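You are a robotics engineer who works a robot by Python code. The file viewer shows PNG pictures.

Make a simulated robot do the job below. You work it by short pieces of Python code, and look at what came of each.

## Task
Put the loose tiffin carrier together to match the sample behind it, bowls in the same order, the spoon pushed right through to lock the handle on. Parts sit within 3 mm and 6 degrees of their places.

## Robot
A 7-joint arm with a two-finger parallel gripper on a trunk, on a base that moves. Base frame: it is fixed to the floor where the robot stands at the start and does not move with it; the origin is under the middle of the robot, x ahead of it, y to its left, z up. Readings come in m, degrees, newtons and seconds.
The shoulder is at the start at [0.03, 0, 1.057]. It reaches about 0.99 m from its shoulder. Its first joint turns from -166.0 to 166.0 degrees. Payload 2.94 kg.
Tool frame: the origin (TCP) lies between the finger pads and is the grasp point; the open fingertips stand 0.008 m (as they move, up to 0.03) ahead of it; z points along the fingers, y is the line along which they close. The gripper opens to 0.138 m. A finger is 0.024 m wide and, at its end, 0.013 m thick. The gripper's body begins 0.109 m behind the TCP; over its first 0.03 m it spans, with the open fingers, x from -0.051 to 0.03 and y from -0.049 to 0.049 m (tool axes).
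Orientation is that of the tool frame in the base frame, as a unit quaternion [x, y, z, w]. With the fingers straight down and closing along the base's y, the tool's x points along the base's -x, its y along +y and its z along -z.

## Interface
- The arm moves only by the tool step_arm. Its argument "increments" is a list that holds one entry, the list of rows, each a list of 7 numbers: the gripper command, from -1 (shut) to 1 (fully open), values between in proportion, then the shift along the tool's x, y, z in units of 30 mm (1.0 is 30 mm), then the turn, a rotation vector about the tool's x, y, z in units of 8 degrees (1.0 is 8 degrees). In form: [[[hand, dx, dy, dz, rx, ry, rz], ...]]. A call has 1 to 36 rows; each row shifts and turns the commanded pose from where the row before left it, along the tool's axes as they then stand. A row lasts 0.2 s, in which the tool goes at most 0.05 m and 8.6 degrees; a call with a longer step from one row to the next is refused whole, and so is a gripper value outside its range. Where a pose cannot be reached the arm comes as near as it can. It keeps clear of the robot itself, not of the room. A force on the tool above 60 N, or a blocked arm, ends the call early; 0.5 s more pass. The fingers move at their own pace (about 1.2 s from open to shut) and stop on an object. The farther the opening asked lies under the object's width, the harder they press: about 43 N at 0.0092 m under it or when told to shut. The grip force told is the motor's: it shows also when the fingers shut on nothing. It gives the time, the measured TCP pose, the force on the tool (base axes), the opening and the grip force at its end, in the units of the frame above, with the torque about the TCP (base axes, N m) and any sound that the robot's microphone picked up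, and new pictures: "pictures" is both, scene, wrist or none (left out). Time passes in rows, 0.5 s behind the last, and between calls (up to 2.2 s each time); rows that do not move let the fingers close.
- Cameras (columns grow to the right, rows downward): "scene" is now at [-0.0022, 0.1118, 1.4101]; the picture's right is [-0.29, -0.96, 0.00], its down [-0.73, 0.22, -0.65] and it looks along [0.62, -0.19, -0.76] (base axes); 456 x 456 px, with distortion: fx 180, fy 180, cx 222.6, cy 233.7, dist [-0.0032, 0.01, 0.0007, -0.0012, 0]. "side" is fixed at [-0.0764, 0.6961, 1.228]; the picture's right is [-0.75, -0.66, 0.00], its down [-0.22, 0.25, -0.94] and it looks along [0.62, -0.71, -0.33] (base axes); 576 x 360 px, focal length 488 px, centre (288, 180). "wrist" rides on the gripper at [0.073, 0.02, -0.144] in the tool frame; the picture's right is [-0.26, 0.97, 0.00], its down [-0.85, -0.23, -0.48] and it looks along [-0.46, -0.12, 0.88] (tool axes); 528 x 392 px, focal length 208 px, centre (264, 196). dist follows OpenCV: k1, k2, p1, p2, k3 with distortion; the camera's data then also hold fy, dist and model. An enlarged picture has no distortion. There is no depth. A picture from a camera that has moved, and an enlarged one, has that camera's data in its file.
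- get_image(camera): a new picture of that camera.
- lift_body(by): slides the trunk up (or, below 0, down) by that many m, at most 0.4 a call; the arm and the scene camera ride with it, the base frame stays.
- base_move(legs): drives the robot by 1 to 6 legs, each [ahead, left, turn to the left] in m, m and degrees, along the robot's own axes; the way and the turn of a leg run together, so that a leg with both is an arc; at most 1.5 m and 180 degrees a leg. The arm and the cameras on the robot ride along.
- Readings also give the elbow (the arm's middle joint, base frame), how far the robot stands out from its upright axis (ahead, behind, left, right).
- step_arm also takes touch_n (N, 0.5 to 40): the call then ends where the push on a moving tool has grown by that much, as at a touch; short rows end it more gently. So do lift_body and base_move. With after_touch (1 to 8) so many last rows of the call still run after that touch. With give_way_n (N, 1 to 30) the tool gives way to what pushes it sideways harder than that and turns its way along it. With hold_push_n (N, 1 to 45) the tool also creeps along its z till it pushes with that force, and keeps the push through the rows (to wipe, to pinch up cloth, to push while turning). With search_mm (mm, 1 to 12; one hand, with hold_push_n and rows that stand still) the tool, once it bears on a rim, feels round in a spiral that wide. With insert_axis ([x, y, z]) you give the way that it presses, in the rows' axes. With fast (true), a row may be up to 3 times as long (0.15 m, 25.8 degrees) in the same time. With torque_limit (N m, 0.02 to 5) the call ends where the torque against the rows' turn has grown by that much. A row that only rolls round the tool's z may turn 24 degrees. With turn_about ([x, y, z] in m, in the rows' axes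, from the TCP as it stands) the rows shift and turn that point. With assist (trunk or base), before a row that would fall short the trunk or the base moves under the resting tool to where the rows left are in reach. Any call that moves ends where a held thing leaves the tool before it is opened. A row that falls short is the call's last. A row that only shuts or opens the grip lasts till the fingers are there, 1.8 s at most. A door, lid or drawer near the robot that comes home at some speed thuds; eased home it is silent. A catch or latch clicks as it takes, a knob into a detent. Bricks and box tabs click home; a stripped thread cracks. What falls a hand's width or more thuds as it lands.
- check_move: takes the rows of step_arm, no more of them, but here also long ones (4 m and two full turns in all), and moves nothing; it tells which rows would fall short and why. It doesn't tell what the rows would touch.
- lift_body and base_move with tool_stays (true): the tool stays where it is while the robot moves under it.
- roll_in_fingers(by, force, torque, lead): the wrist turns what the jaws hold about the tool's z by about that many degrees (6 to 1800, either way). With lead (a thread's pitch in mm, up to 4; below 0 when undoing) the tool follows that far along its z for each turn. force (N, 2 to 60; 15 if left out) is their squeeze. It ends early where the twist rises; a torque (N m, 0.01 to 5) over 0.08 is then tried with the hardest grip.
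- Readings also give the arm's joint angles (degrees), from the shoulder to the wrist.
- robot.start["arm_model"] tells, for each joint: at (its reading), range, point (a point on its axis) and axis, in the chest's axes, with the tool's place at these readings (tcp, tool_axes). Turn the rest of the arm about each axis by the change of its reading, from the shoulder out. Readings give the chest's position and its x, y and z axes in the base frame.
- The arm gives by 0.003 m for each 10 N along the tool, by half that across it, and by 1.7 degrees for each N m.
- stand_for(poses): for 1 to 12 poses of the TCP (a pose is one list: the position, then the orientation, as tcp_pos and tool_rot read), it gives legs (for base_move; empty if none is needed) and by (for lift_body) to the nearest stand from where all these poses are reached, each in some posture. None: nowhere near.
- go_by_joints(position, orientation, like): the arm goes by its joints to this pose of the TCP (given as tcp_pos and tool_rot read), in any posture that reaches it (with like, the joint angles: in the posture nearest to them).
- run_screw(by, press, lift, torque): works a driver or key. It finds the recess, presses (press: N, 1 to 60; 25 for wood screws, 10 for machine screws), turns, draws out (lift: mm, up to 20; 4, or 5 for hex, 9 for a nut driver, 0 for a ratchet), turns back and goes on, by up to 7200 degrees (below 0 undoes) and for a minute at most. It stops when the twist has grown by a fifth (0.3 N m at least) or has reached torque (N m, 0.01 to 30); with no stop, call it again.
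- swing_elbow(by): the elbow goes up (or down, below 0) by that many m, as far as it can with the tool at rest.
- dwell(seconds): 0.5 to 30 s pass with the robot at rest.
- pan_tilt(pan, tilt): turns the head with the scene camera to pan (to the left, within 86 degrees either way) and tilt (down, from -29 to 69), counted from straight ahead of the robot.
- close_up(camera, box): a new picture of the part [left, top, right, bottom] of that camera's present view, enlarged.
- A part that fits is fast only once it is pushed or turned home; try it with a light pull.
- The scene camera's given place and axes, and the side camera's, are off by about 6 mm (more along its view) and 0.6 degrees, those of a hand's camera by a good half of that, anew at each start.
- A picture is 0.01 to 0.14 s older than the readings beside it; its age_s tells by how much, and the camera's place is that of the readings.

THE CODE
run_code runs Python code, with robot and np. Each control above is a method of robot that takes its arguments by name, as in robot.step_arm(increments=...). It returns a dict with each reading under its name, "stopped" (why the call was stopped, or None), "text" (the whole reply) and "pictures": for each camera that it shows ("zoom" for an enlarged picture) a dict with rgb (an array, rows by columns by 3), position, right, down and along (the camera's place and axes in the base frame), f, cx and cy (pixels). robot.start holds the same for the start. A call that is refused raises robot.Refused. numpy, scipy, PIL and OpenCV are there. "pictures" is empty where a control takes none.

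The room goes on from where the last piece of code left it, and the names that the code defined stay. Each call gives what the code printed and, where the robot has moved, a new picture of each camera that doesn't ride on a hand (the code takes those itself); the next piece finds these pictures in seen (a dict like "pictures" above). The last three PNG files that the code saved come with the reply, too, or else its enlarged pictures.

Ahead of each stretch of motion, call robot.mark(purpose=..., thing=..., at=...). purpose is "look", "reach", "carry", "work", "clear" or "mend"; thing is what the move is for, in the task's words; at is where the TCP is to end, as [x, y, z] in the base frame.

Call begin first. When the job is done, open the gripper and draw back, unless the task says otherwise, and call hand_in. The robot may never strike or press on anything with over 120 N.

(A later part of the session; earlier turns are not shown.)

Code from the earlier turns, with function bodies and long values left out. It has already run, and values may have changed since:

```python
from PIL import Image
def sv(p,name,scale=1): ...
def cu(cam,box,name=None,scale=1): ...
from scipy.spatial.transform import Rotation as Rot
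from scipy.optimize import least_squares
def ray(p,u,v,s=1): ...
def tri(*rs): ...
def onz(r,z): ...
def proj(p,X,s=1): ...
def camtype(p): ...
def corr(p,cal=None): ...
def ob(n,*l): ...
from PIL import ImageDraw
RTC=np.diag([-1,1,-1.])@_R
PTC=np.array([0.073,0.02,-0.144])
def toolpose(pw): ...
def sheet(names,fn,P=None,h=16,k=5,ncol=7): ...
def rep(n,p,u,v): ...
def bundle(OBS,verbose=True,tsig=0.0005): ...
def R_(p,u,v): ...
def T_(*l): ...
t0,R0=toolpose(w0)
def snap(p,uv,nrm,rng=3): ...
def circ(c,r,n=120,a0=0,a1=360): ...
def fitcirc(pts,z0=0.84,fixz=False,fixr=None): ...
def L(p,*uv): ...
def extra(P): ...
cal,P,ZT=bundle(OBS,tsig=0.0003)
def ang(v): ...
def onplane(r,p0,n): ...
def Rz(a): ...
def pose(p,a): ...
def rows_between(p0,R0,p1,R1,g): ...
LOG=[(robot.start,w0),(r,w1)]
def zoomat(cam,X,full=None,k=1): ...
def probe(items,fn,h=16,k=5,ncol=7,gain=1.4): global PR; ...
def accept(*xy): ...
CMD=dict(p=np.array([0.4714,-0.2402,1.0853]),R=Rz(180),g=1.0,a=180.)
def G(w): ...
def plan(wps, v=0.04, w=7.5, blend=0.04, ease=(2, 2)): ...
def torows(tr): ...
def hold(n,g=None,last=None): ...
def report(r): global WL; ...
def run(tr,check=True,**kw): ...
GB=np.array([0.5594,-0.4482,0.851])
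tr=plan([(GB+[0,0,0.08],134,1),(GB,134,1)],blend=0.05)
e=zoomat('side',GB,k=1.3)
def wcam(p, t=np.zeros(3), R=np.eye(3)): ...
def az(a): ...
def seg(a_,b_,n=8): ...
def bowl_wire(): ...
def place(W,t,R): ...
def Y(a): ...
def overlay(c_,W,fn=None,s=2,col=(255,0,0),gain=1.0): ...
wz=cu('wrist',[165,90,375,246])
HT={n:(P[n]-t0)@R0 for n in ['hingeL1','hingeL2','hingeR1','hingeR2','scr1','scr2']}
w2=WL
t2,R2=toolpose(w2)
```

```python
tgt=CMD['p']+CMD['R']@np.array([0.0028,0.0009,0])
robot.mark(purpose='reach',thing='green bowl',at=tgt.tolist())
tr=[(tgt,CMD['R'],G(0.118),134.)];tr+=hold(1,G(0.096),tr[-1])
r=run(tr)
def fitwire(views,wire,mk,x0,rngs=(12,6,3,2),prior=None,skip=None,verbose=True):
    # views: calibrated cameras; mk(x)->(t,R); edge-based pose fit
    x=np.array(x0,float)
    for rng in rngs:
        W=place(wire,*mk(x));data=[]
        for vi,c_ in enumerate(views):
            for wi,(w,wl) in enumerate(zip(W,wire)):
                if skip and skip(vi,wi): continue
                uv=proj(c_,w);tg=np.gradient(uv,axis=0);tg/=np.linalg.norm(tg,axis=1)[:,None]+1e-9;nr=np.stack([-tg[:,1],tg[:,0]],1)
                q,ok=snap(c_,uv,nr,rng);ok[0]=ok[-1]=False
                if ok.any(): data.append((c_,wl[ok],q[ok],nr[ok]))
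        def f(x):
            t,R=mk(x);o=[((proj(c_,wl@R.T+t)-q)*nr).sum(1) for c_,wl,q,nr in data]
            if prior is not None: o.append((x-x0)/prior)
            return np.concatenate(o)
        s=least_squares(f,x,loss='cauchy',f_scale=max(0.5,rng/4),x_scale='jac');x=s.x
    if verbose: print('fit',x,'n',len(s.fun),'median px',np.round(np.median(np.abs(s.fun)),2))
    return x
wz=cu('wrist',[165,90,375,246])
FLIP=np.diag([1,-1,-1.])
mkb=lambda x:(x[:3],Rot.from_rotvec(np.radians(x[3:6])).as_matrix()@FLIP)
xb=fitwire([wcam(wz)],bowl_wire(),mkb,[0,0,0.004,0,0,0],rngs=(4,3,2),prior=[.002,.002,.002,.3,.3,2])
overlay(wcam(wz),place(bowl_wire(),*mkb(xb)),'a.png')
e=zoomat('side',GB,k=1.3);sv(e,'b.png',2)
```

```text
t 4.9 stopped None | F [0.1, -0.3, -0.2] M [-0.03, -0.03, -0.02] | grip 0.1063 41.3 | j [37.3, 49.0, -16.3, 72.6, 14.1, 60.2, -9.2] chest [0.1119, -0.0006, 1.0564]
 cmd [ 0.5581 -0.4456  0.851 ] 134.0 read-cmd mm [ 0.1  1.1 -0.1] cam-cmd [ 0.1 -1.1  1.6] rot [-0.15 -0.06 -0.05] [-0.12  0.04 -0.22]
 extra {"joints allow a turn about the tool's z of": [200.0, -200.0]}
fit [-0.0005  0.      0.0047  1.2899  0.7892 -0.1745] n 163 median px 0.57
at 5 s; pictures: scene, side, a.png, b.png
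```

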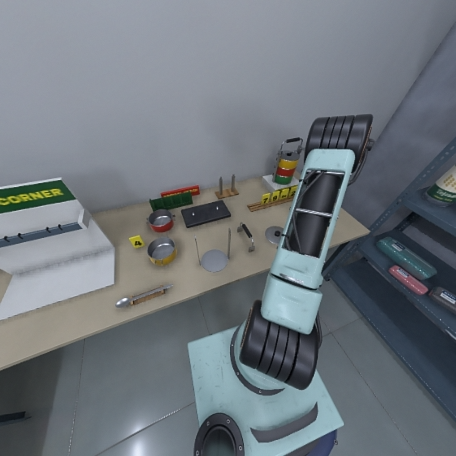

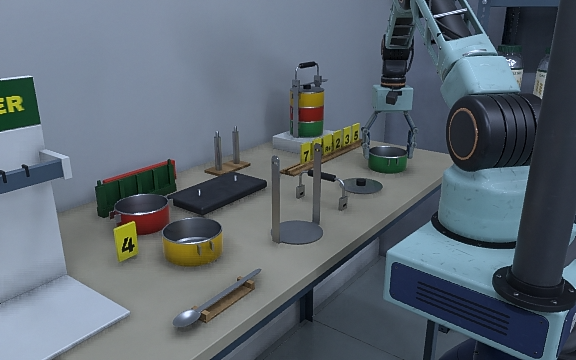

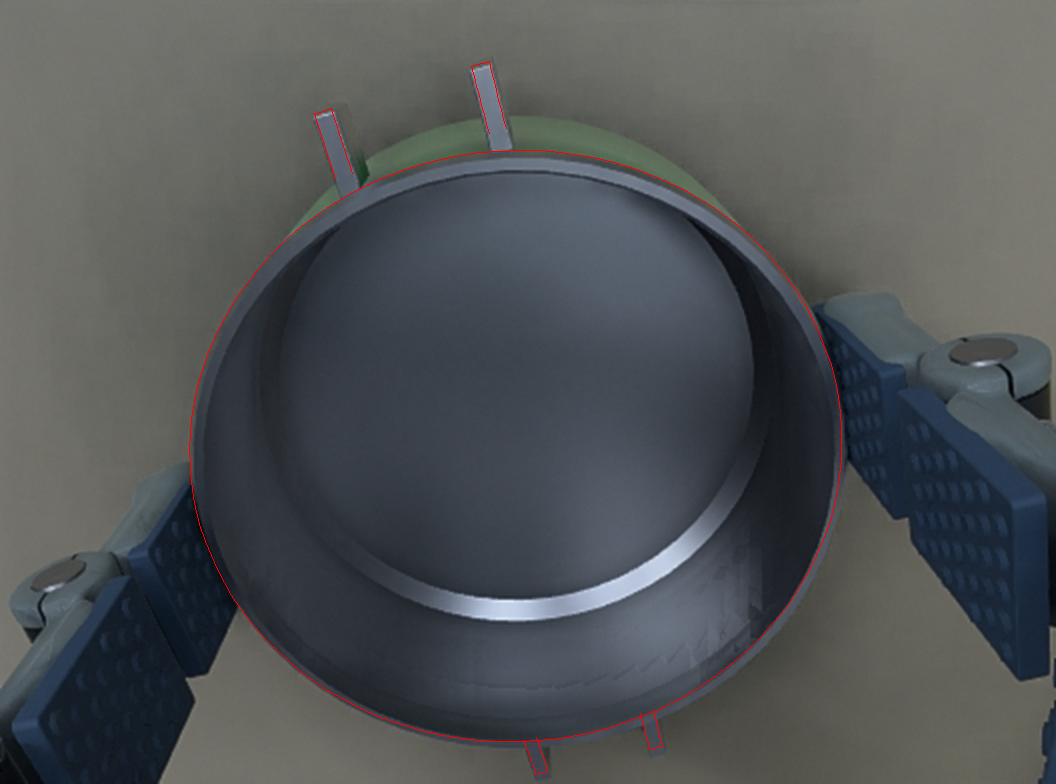

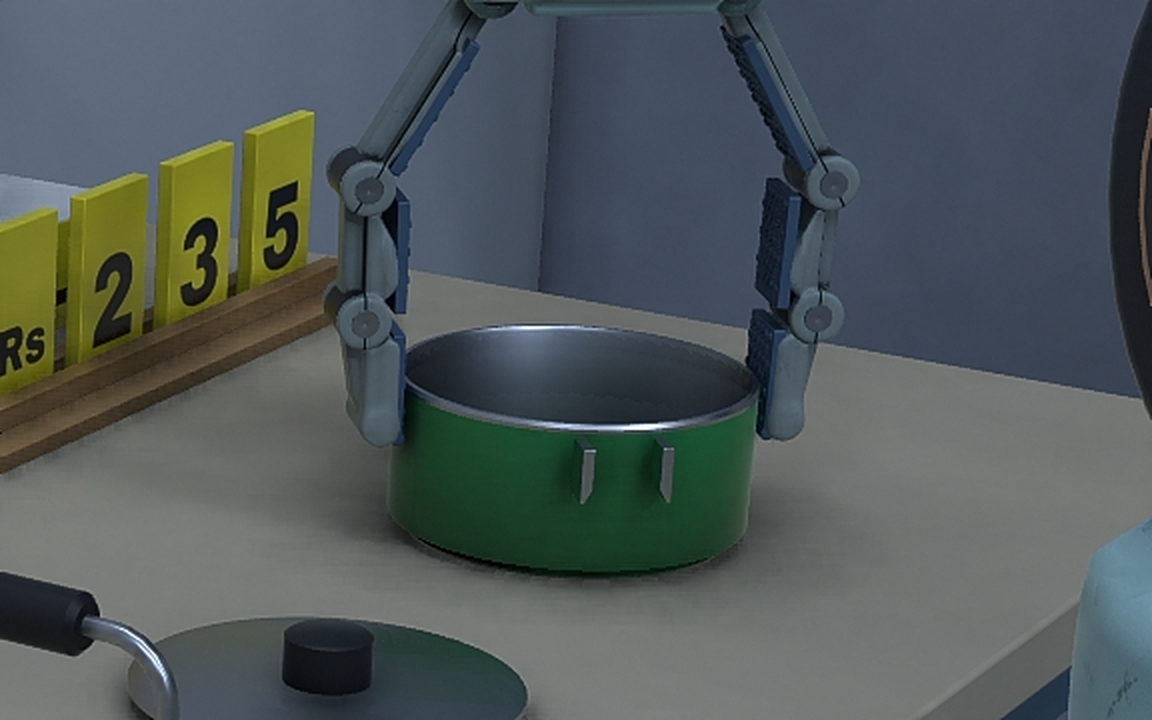

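```python
CMD['p']=CMD['p']+[0.0002,-0.001,0.0002]
FC=np.array([0.4848,0.0262,0]);FA=87.55;g=CMD['g']
Z=lambda z:np.array([0,0,z])
robot.mark(purpose='carry',thing='green bowl',at=(FC+Z(0.854)).tolist())
tr=plan([(CMD['p']+Z(0.09),132,g),((0.50,-0.15,1.05),96,g),(FC+Z(1.047),FA,g),(FC+Z(1.028),FA,g)],blend=[0.06,0.06,0.016]);print(len(tr))
r=run(tr)
def post_wire(sgn,face):
    # frame coords: x along the line of the uprights, z absolute; face=+1 outer, -1 inner
    x=sgn*(0.058+face*0.0015)
    pts=[(-.009,.93),(-.009,.9655),(-.0044,.972),(.0044,.972),(.009,.9655),(.009,.93)]
    W=[seg((x,*pts[i]),(x,*pts[i+1])) for i in range(5)]
    s_=[(-.006,.9556),(-.006,.9604),(.006,.9604),(.006,.9556),(-.006,.9556)]
    return W+[seg((x,*s_[i]),(x,*s_[i+1])) for i in range(4)]
wz=cu('wrist',[165,90,375,246]);tw,Rw=toolpose(WL)
FW=place(post_wire(1,1)+post_wire(-1,-1)+[circ((0,0,0.803),0.052)],FC,Y(FA))
BW=place(place(bowl_wire(),*mkb(xb*[1,1,1,0,0,1])),tw,Rw)
overlay(corr(wz),FW+BW,'a.png')
e=zoomat('side',FC+Z(0.99),k=1.2);overlay(corr(e),FW+BW,'b.png')
e2=zoomat('scene',FC+Z(0.99));overlay(corr(e2),FW+BW,'c.png')
```

```text
17
t 8.7 stopped None | F [-0.3, 0.3, -1.6] M [-0.02, -0.01, -0.03] | grip 0.1063 41.0 | j [-10.0, -3.1, -5.4, 118.6, -0.2, 64.5, 97.1] chest [0.1119, -0.0006, 1.0564]
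 cmd [0.4848 0.0262 1.028 ] 87.55 read-cmd mm [ 1.3  0.8 -2.1] cam-cmd [ 1.6 -0.4 -1.1] rot [ 0.08 -0.08  0.02] [ 0.12  0.12 -0.06]
 extra {"joints allow a turn about the tool's z of": [70.0, -270.0]}
at 9 s; pictures: scene, side, a.png, b.png, c.png
```

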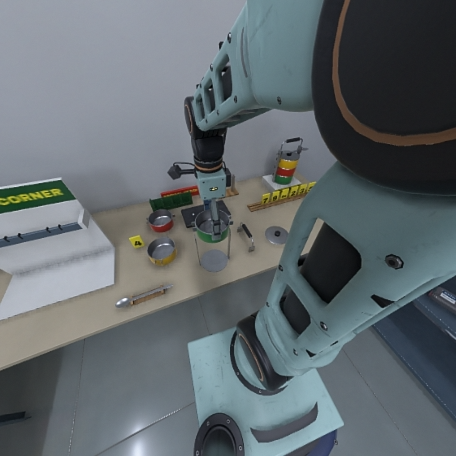

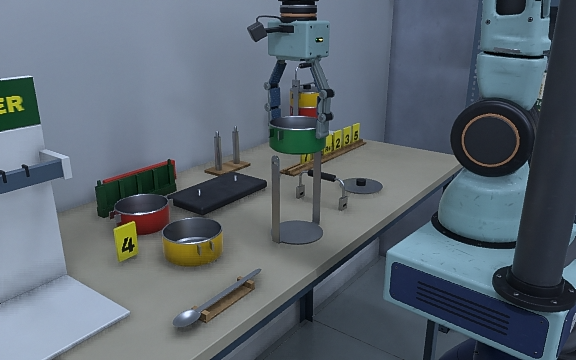

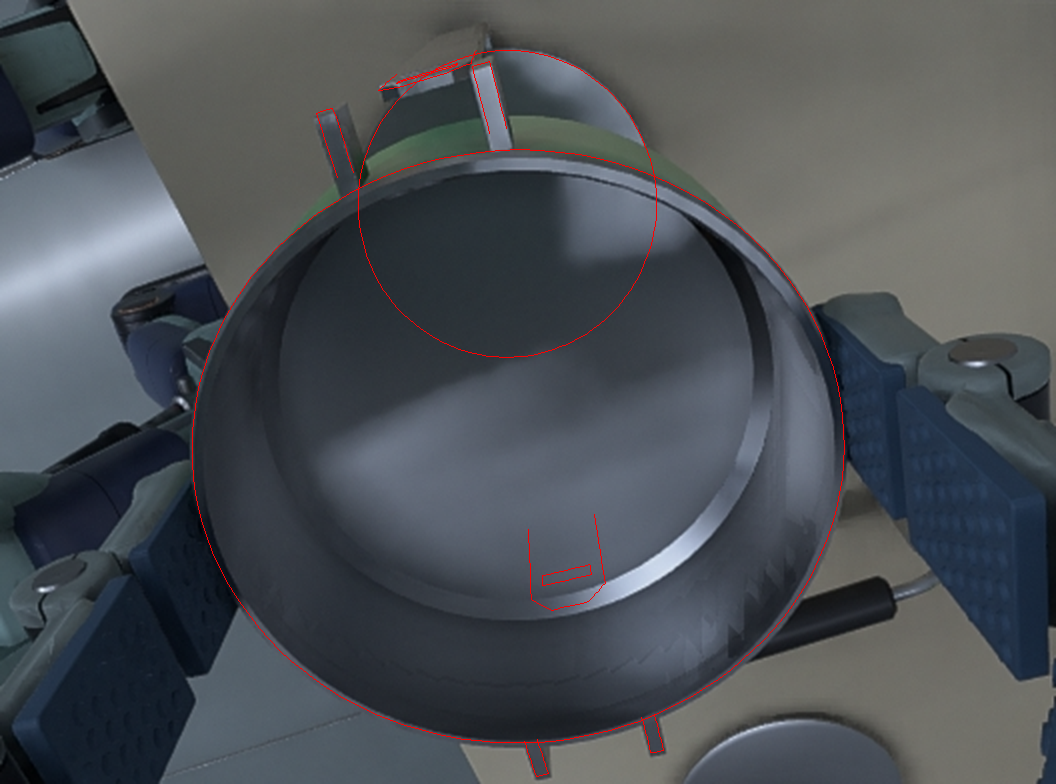

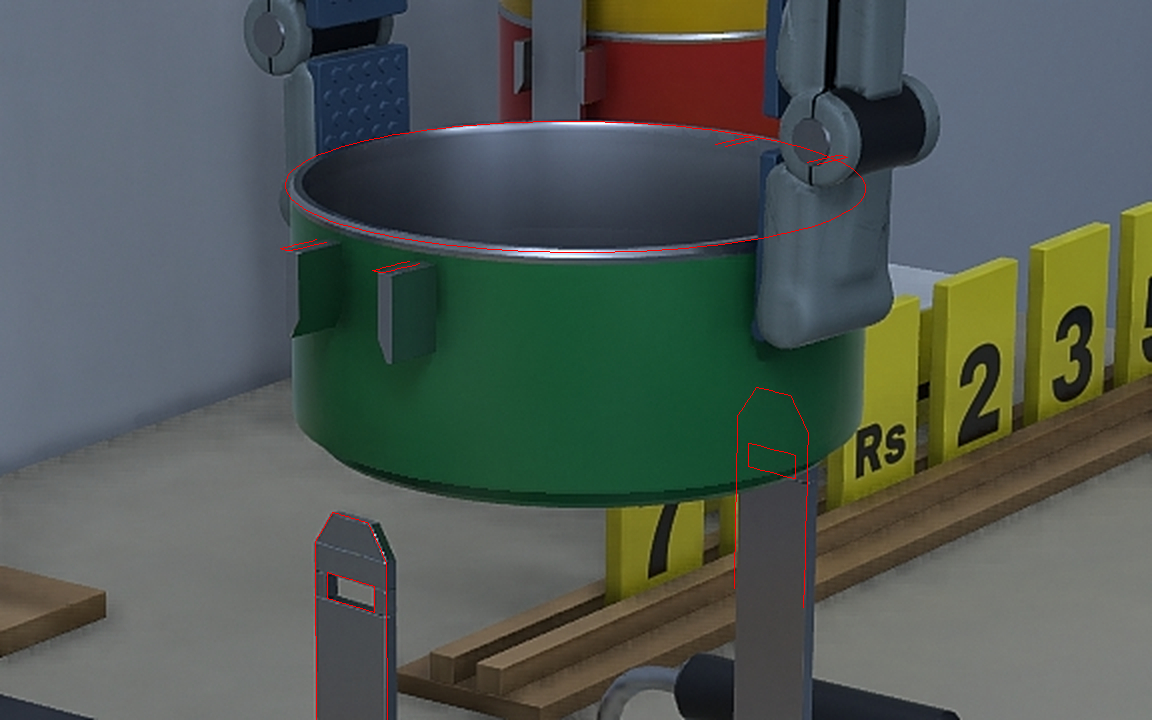

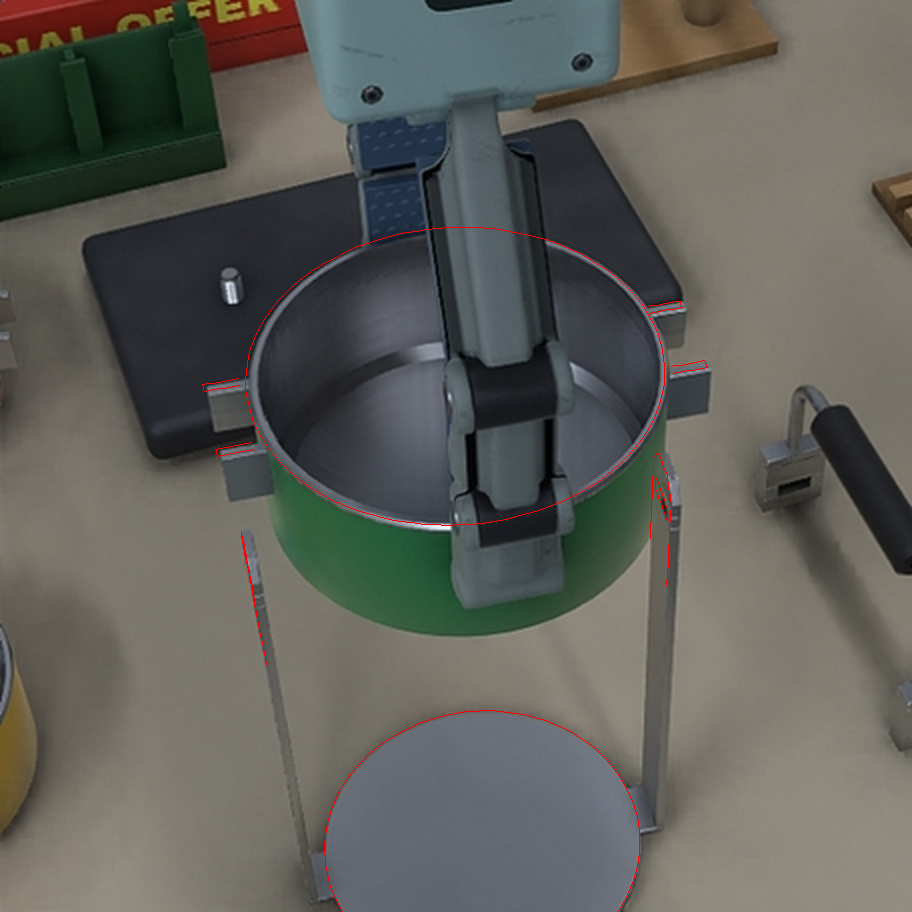

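```python
def fitpts(obs,x0,mk=lambda x:(x[:3],Y(x[3]))):
    def f(x):
        t,R=mk(x);return np.concatenate([proj(corr(p),t+R@np.array(q),2)[0]-[u,v] for q,p,u,v in obs])
    s=least_squares(f,x0,x_scale='jac');print('resid',np.round(s.fun,1));return s.x
LG=lambda sx,sy:(sx*.063,sy*.01145,-.0033)
x=fitpts([(LG(1,-1),e,292,252),(LG(1,1),e,385,273),(LG(1,-1),e2,207,387),(LG(1,1),e2,221,455),(LG(-1,-1),e2,685,307),(LG(-1,1),e2,710,368)],[*FC[:2],1.024,FA])
print(x,(x[:3]-FC)*1000)
print('posts',T_((e,357,517),(e2,248,541)),proj(corr(e2),P['postLtop'],2),proj(corr(e2),P['postRtop'],2))
wz2=cu('wrist',[205,80,293,145]);overlay(corr(wz2),FW+BW,'a.png',gain=1.4)
```

```text
resid [-0.5 -1.1 -1.1  0.2  0.8  3.2 -0.7 -0.1  1.2 -0.1  0.7 -0.9]
[ 0.4855  0.0246  1.0222 87.3966] [   0.6809   -1.5791 1022.1552]
posts (array([0.4875, 0.0843, 0.9721]), [0.00040676796673357486, 0.00040676796673376844]) [[249.1591 543.4282]] [[667.9456 464.5705]]
at 9 s; pictures: a.png
```

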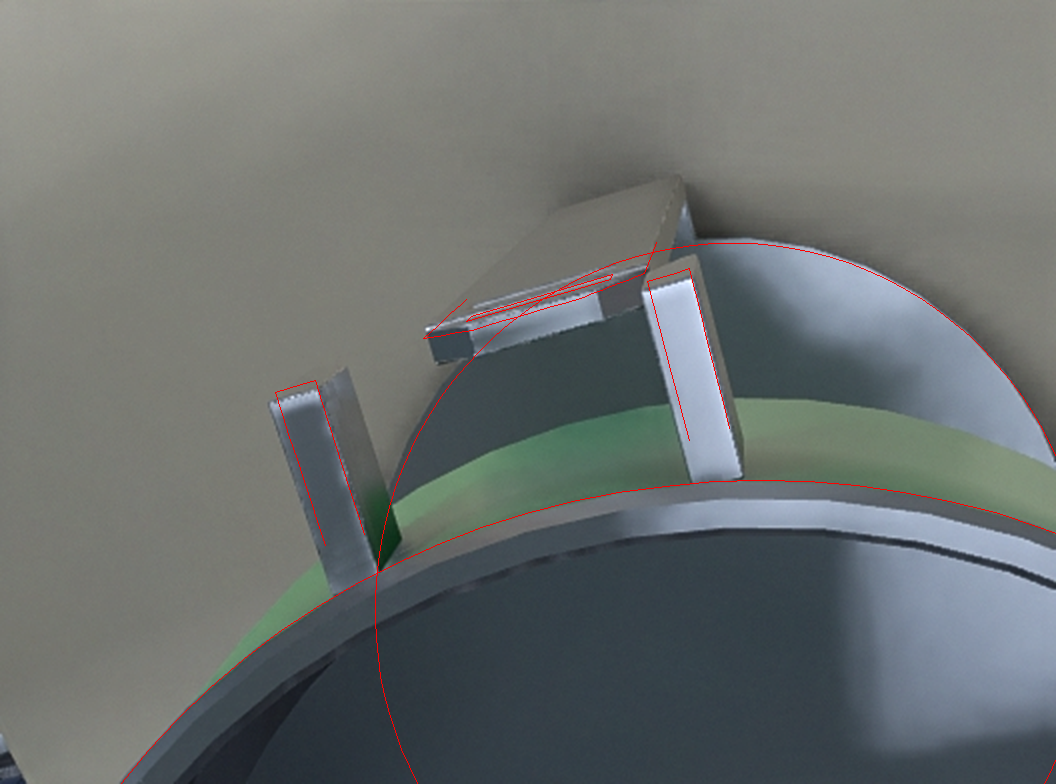

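```python
PL=FC+[-0.001,0.0017,0];PA=FA+0.15
tr=plan([(PL+Z(1.022),PA,g),(PL+Z(0.985),PA,g)],v=0.012,blend=0.004,ease=(1,0))
sav=dict(CMD);CMD.update(p=tr[-1][0],a=PA);tr+=plan([(PL+Z(0.861),PA,g)],v=0.025,ease=(1,2));CMD.update(sav)
r=run(tr)
e=zoomat('side',FC+Z(0.83),k=1.2);overlay(corr(e),FW,'b.png')
e2=zoomat('scene',FC+Z(0.90));overlay(corr(e2),FW,'c.png')
sv(WL,'a.png',2)
```

```text
t 11.6 stopped None | F [0.4, -0.9, -1.5] M [0.0, -0.02, -0.01] | grip 0.1063 40.7 | j [-9.5, 12.9, -4.8, 132.2, 2.1, 35.0, 95.5] chest [0.1119, -0.0006, 1.0564]
 cmd [0.4838 0.0279 0.861 ] 87.7 read-cmd mm [-2.5  2.8 -0.6] cam-cmd [-1.7  1.7 -0.1] rot [ 0.08 -0.08 -0.13] [ 0.1   0.04 -0.14]
 extra {"joints allow a turn about the tool's z of": [130.0, -330.0]}
at 12 s; pictures: scene, side, b.png, c.png, a.png
```

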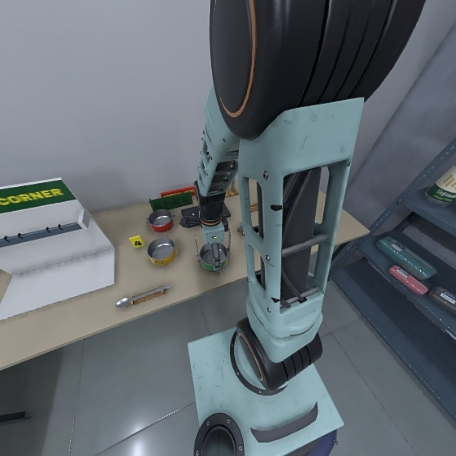

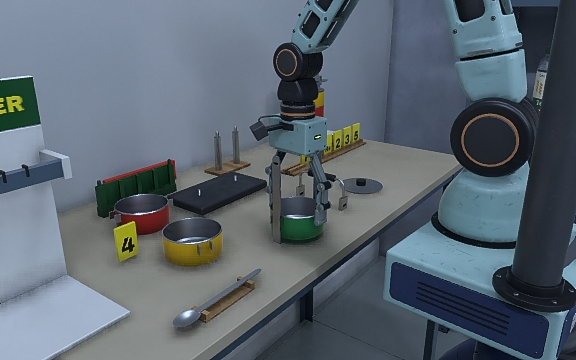

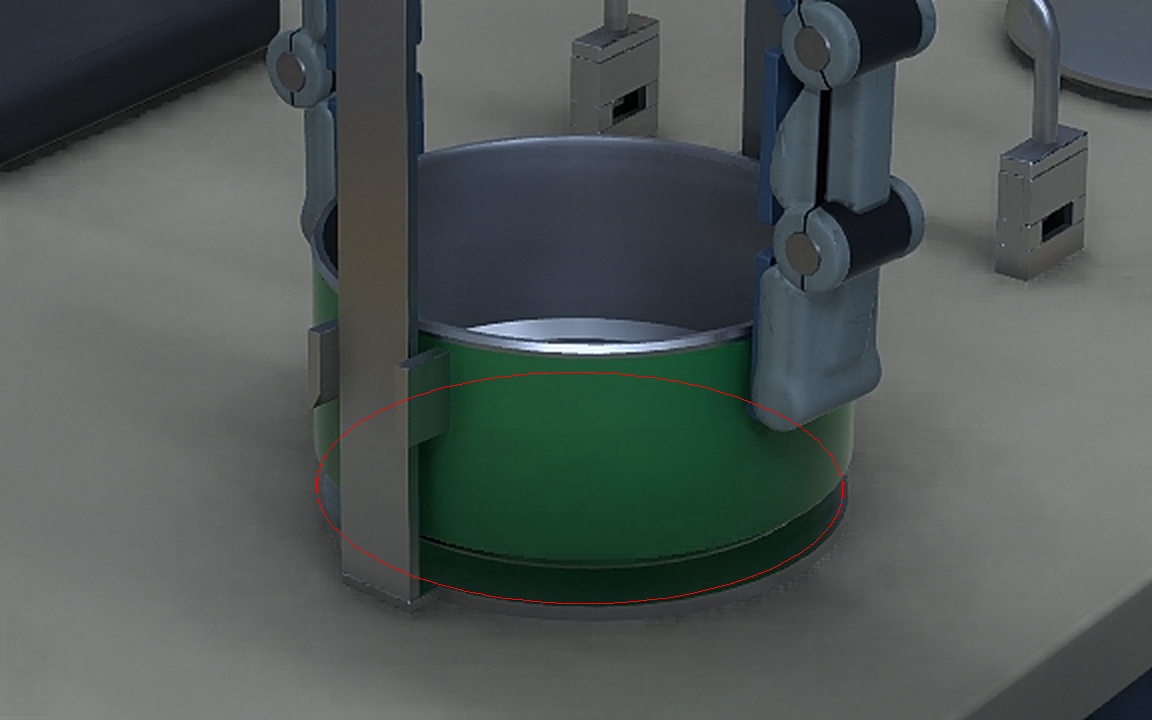

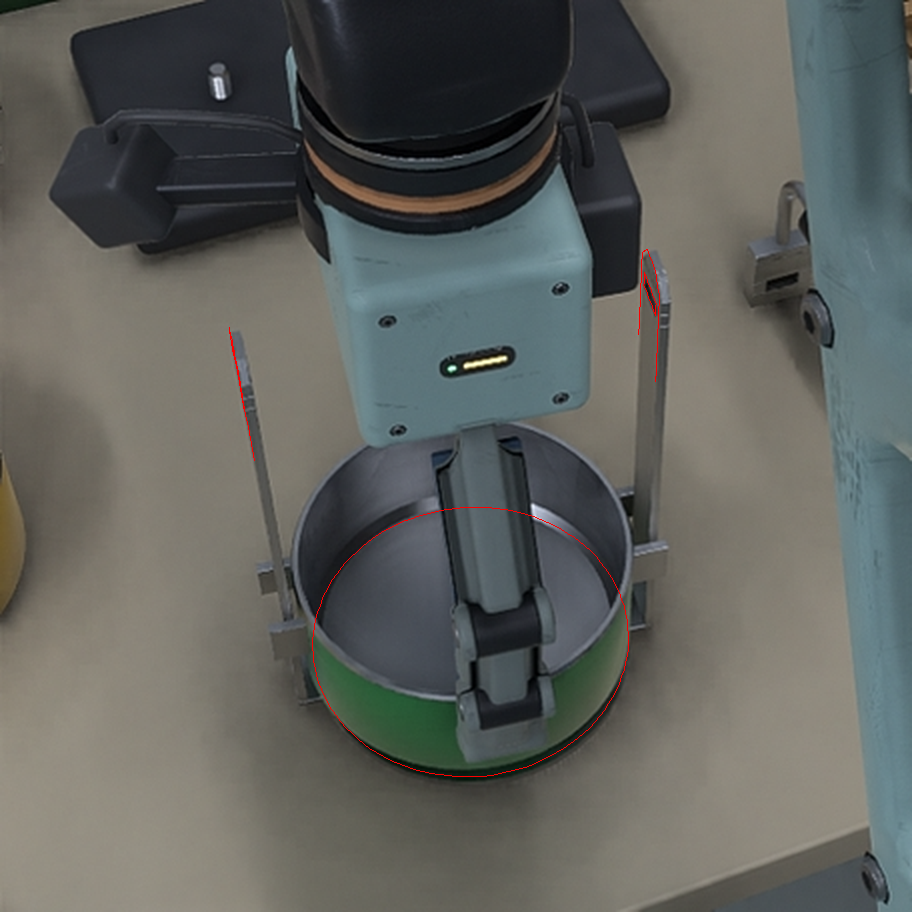

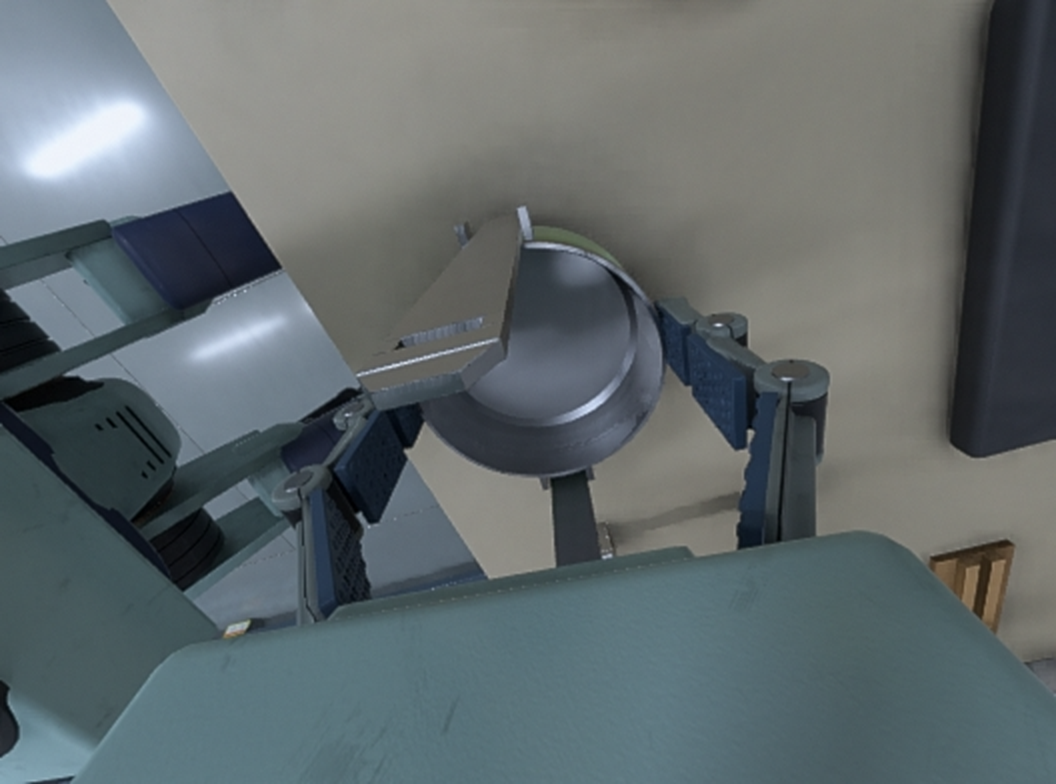

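```python
x=fitpts([(LG(1,-1),e,314,331),(LG(1,1),e,404,366),(LG(1,-1),e2,256,565),(LG(1,1),e2,270,625),(LG(-1,1),e2,668,544)],[*FC[:2],0.856,FA])
print(x,(x[:3]-FC)*1000)
def frame_fit(name=None,extra_views=()):
    ea=zoomat('side',FC+Z(0.95));eb=zoomat('scene',FC+Z(0.93))
    wire=post_wire(1,1)+post_wire(-1,-1)
    return ea,eb,wire
ea,eb,wire=frame_fit()
overlay(corr(ea),FW,'a.png')
wz=cu('wrist',[165,90,375,246]);tw,Rw=toolpose(WL)
overlay(corr(wz),FW+place(bowl_wire(),x[:3],Y(x[3])),'b.png')
wz2=cu('wrist',[240,210,328,275],'c.png',2)
```

```text
resid [-0.  -0.8 -2.4 -0.6  2.   1.7 -0.2  2.7  1.2 -0.9]
[ 0.4825  0.0273  0.8571 87.6445] [ -2.3034   1.1051 857.0826]
at 12 s; pictures: a.png, b.png, c.png
```

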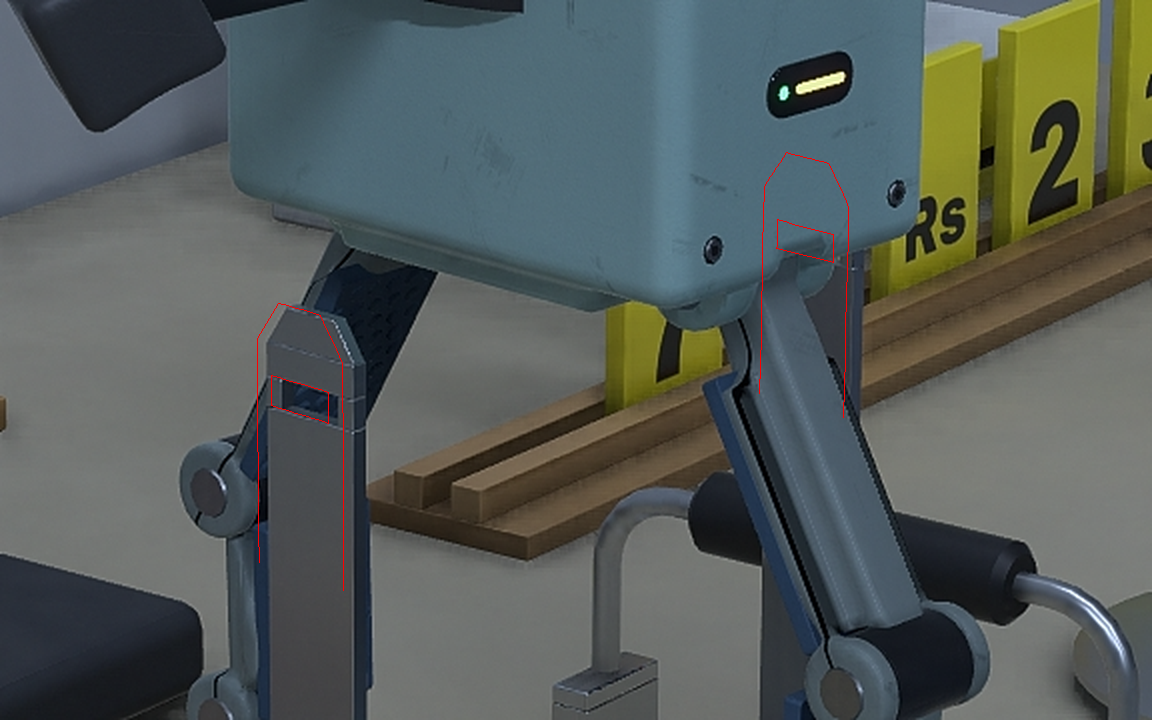

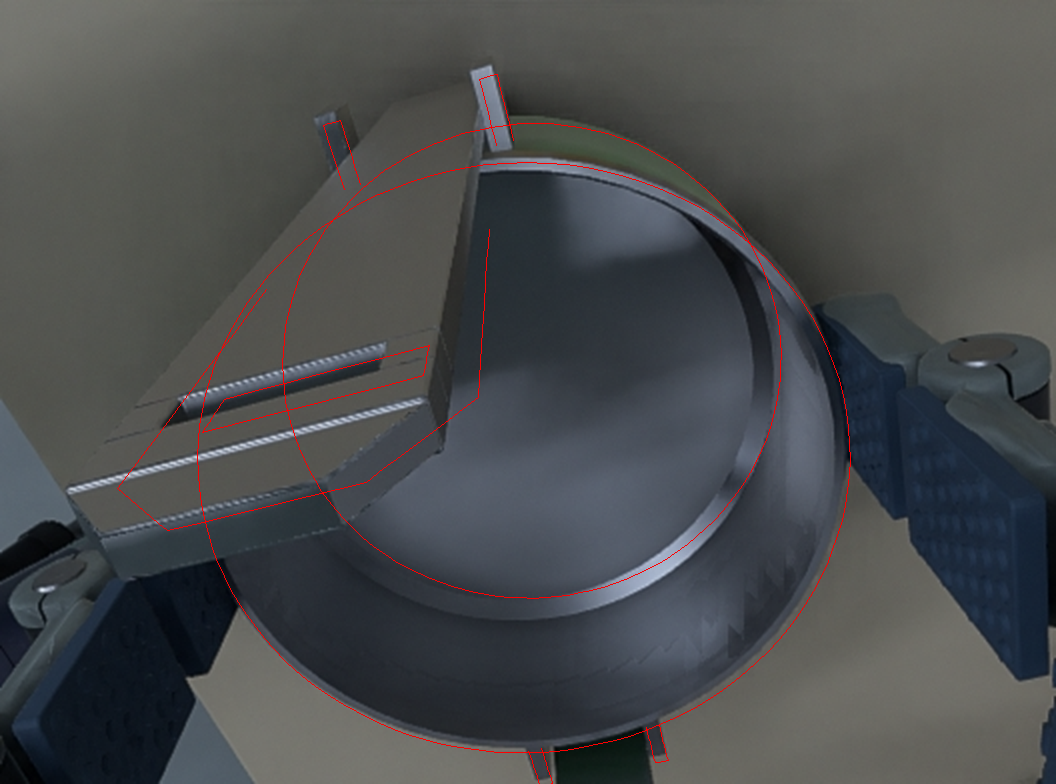

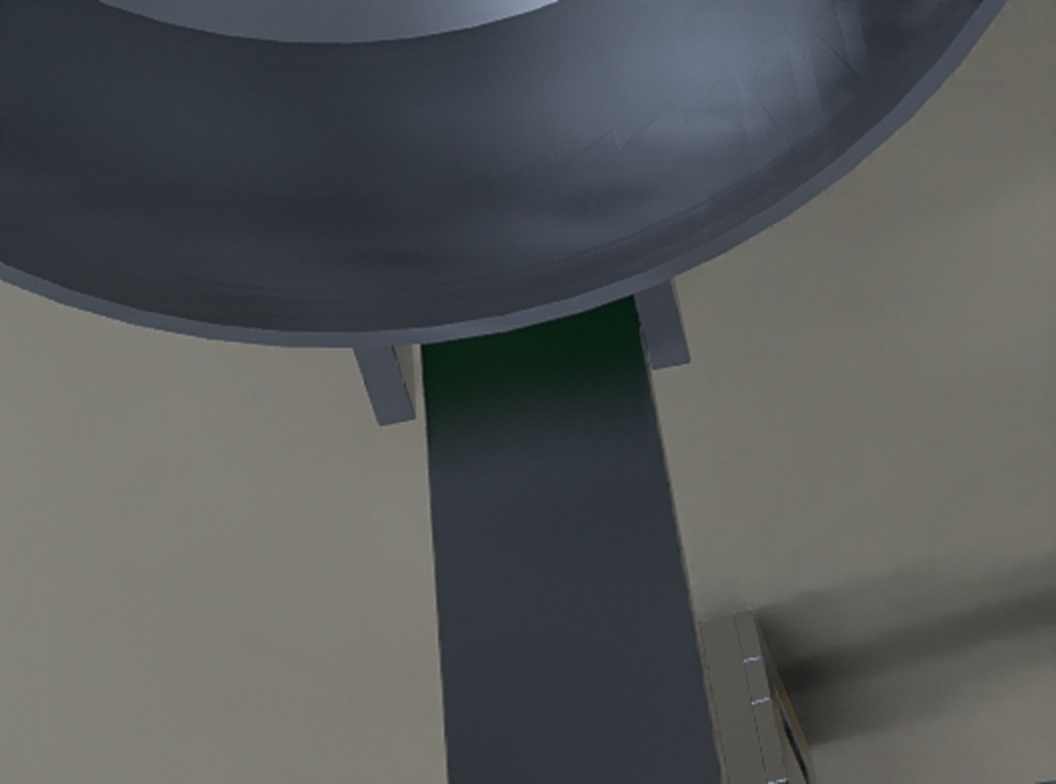

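```python
def resync(r):
    tw,_=toolpose(WL);m=(tw+np.array(r['tcp_pos']))/2;return m
p1=CMD['p']+[0.0008,-0.0012,-0.003]
tr=[(p1+Z(-0.003*i),CMD['R'],g,CMD['a']) for i in range(4)]
r=run(tr,touch_n=4);print(r['text'])
e=zoomat('side',FC+Z(0.83),k=1.2);overlay(corr(e),FW,'b.png')
```

```text
t 12.9 stopped stopped in row 4: the force on the tool changed by as much as was asked; the commanded pose now lies on the row's line, as far along as the tool got | F [0.3, -0.1, 0.8] M [0.0, 0.05, 0.01] | grip 0.1063 40.8 | j [-9.2, 14.1, -4.9, 132.0, 2.3, 34.0, 95.0] chest [0.1119, -0.0006, 1.0563]
 cmd [0.4846 0.0267 0.849 ] 87.7 read-cmd mm [0.1 1.2 5.3] cam-cmd [1.8 1.4 4.4] rot [ 0.16 -0.   -0.13] [ 0.12  0.03 -0.1 ]
 extra {"joints allow a turn about the tool's z of": [130.0, -330.0], 'stopped in row 4': "the force on the tool changed by as much as was asked; the commanded pose now lies on the row's line, as far along as the tool got"}
t: 12.9
tcp_pos: [0.4847, 0.0279, 0.8543]
tool_rot: [0.722, 0.692, 0.001, -0.001]
contact_force: [0.3, -0.1, 0.8]
moment: [0.0, 0.05, 0.01]
gripper_width: 0.1063
gripper_force: 40.8
joint angles: [-9.2, 14.1, -4.9, 132.0, 2.3, 34.0, 95.0]
elbow: [0.2618, 0.017, 1.3974]
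joints allow a turn about the tool's z of: [130.0, -330.0]
trunk travel left (down, up): [-0.277, 0.177]
robot x, y, heading: [0.1088, 0.001, -0.2]
stands out: [0.45, 0.283, 0.283, 0.283]
chest position: [0.1119, -0.0006, 1.0563]
chest axes: [[1.0, 0.0, 0.0], [0.0, 1.0, 0.0], [0.0, 0.0, 1.0]]
head pan, tilt: [-16.6, 49.6]
stopped in row 4: the force on the tool changed by as much as was asked; the commanded pose now lies on the row's line, as far along as the tool got
at 13 s; pictures: scene, side, b.png
```

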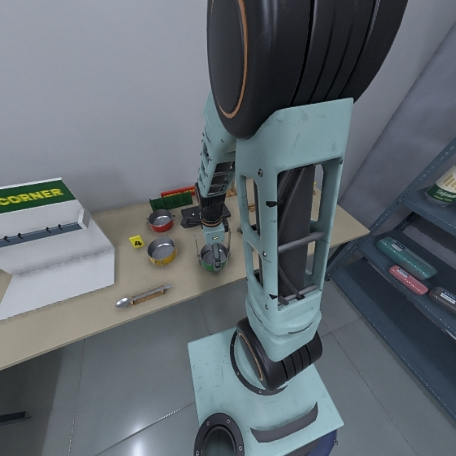

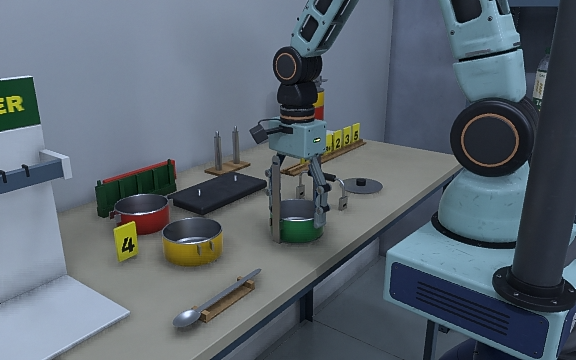

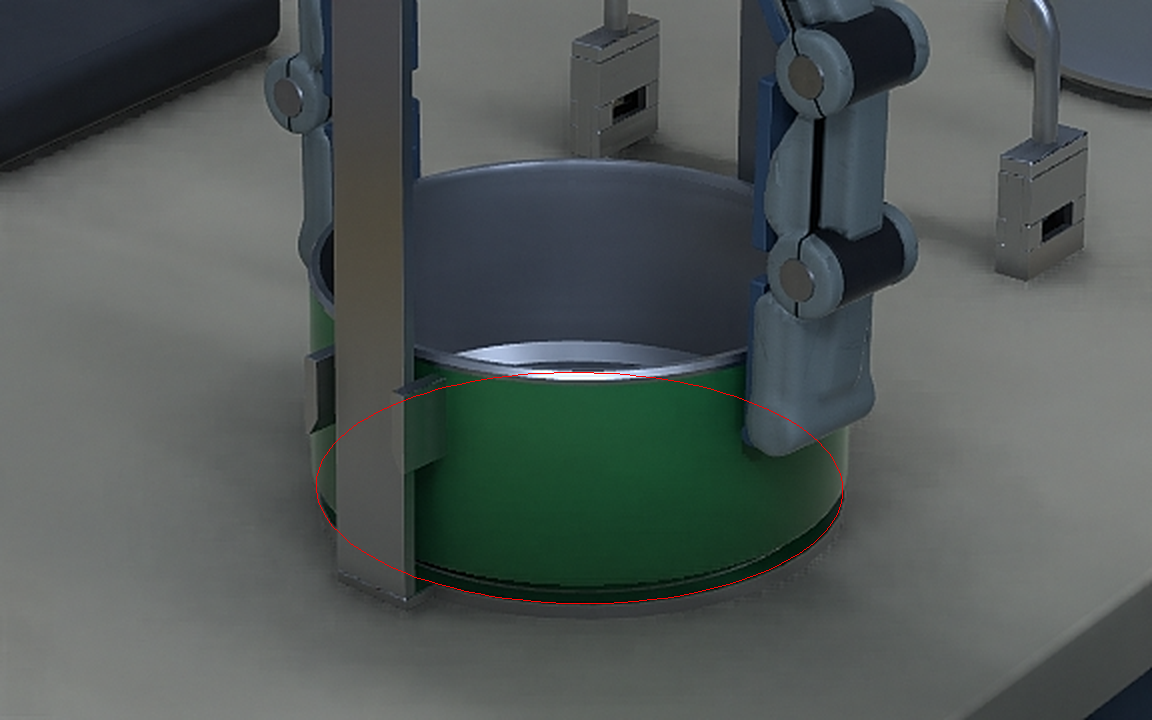

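```python
CMD['p'][2]=0.8538
e2=zoomat('scene',FC+Z(0.90));overlay(corr(e2),FW+place(bowl_wire(),FC+Z(0.85),Y(FA)),'a.png',s=3)
wz2=cu('wrist',[240,210,328,275]);wz=cu('wrist',[165,90,375,246])
overlay(corr(wz),FW+place(bowl_wire(),FC+Z(0.85),Y(FA)),'b.png')
```

```text
at 13 s; pictures: a.png, b.png
```

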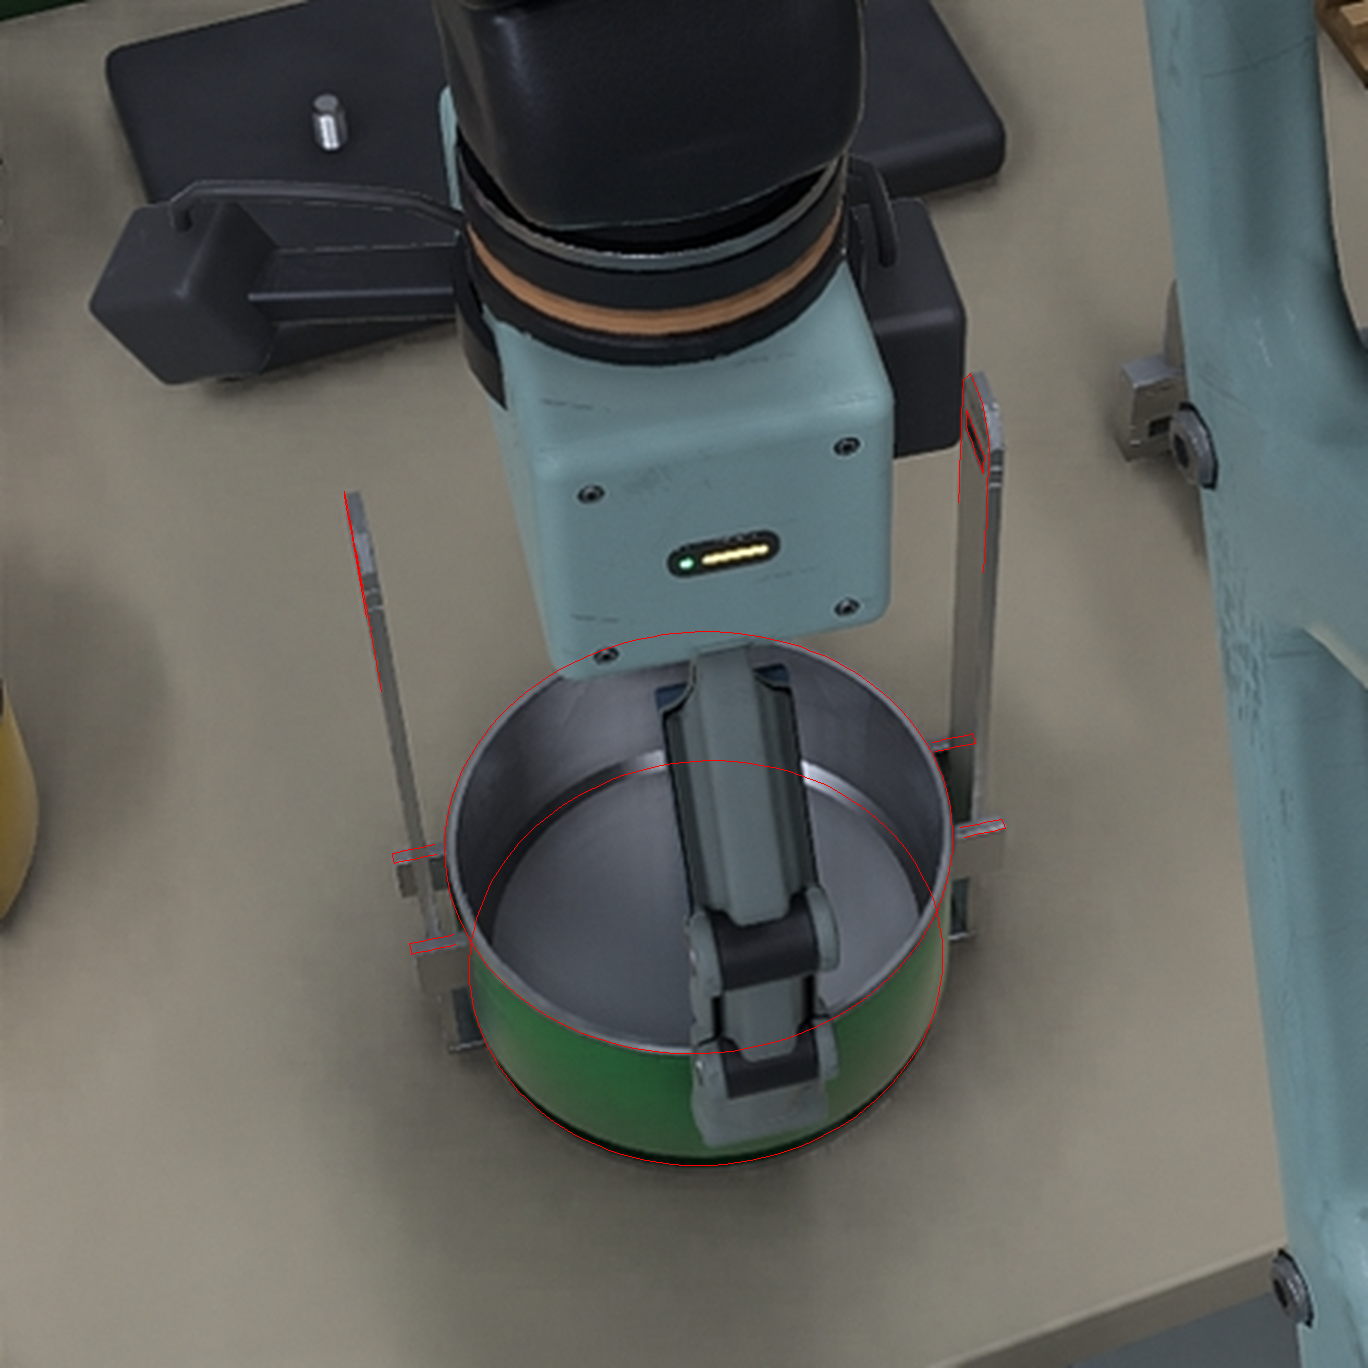

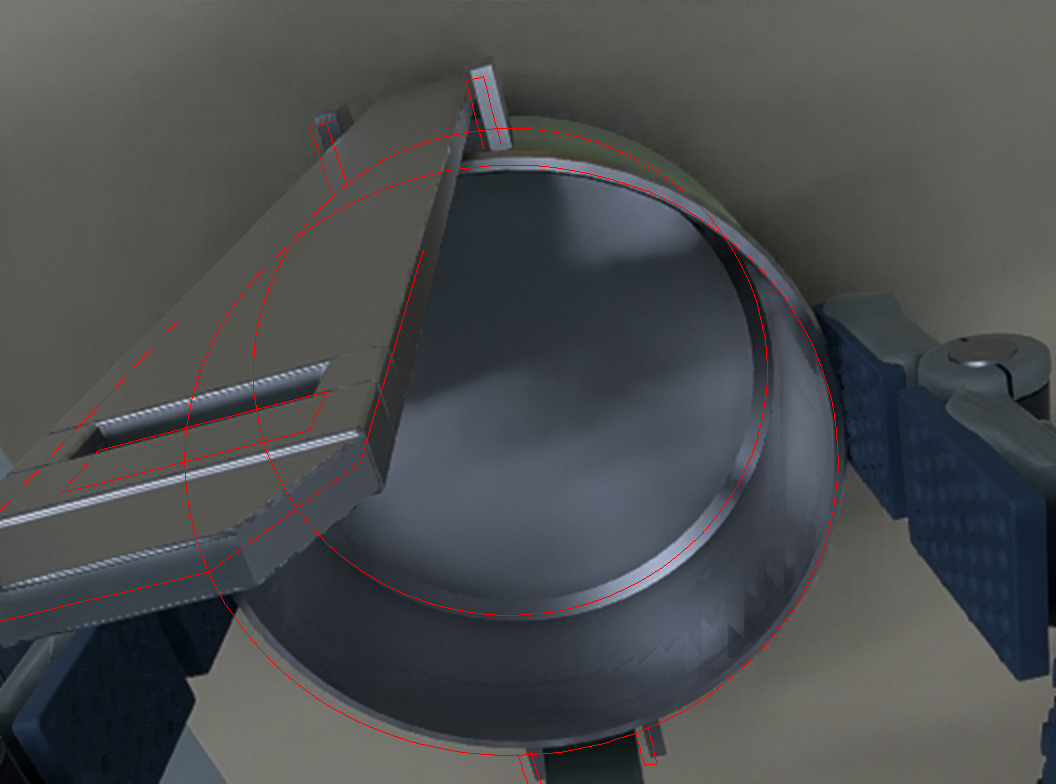

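```python
go=G(0.124)
robot.mark(purpose='clear',thing='green bowl',at=(FC+Z(1.0)).tolist())
tr=hold(1,go);CMD['g']=go
tr+=plan([(FC+Z(0.99),FA,go)],ease=(2,0))
r=run(tr)
RB=np.array([0.7426,0.2056,0.851])
robot.mark(purpose='reach',thing='red bowl',at=RB.tolist())
tr=plan([(FC+[0.02,0.015,1.012],FA,go),((0.62,0.12,1.005),85,go),(RB+Z(0.085),83.94,go),(RB,83.94,go)],blend=[0.02,0.05,0.05],ease=(1,3));print(len(tr))
r=run(tr)
def look_bowl(x0=(0,0,0.004,0,0,0),fn='a.png'):
    global wz
    wz=cu('wrist',[165,90,375,246])
    x=fitwire([wcam(wz)],bowl_wire(),mkb,list(x0),rngs=(12,8,5,3,2),prior=[.004,.004,.001,.02,.02,2])
    overlay(wcam(wz),place(bowl_wire(),*mkb(x)),fn);return x
xb=look_bowl()
```

```text
t 15.0 stopped None | F [-0.2, -0.3, -0.1] M [-0.05, 0.01, 0.02] | grip 0.1245 0.1 | j [-10.2, -1.4, -5.1, 123.0, -0.1, 58.4, 97.5] chest [0.112, -0.0005, 1.0564]
 cmd [0.4848 0.0262 0.99  ] 87.55 read-cmd mm [-0.8  2.9  1.5] cam-cmd [-3.   3.   0.4] rot [ 0.08 -0.08  0.02] [ 0.14 -0.01 -0.03]
 extra {"joints allow a turn about the tool's z of": [70.0, -270.0]}
13
t 18.1 stopped None | F [-0.8, -0.8, -0.4] M [0.0, 0.01, 0.03] | grip 0.1245 0.0 | j [-19.8, 52.7, -1.6, 63.9, 1.4, 63.4, 114.2] chest [0.1118, -0.0006, 1.0564]
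 cmd [0.7426 0.2056 0.851 ] 83.94 read-cmd mm [-0.3  1.1 -2.2] cam-cmd [ 0.5 -0.4 -0.3] rot [0.   0.   0.22] [ 0.11 -0.05  0.07]
 extra {"joints allow a turn about the tool's z of": [70.0, -310.0]}
fit [-0.0013 -0.0012  0.0078  0.0005  0.0007 -0.0581] n 142 median px 0.22
at 18 s; pictures: scene, side, a.png
```

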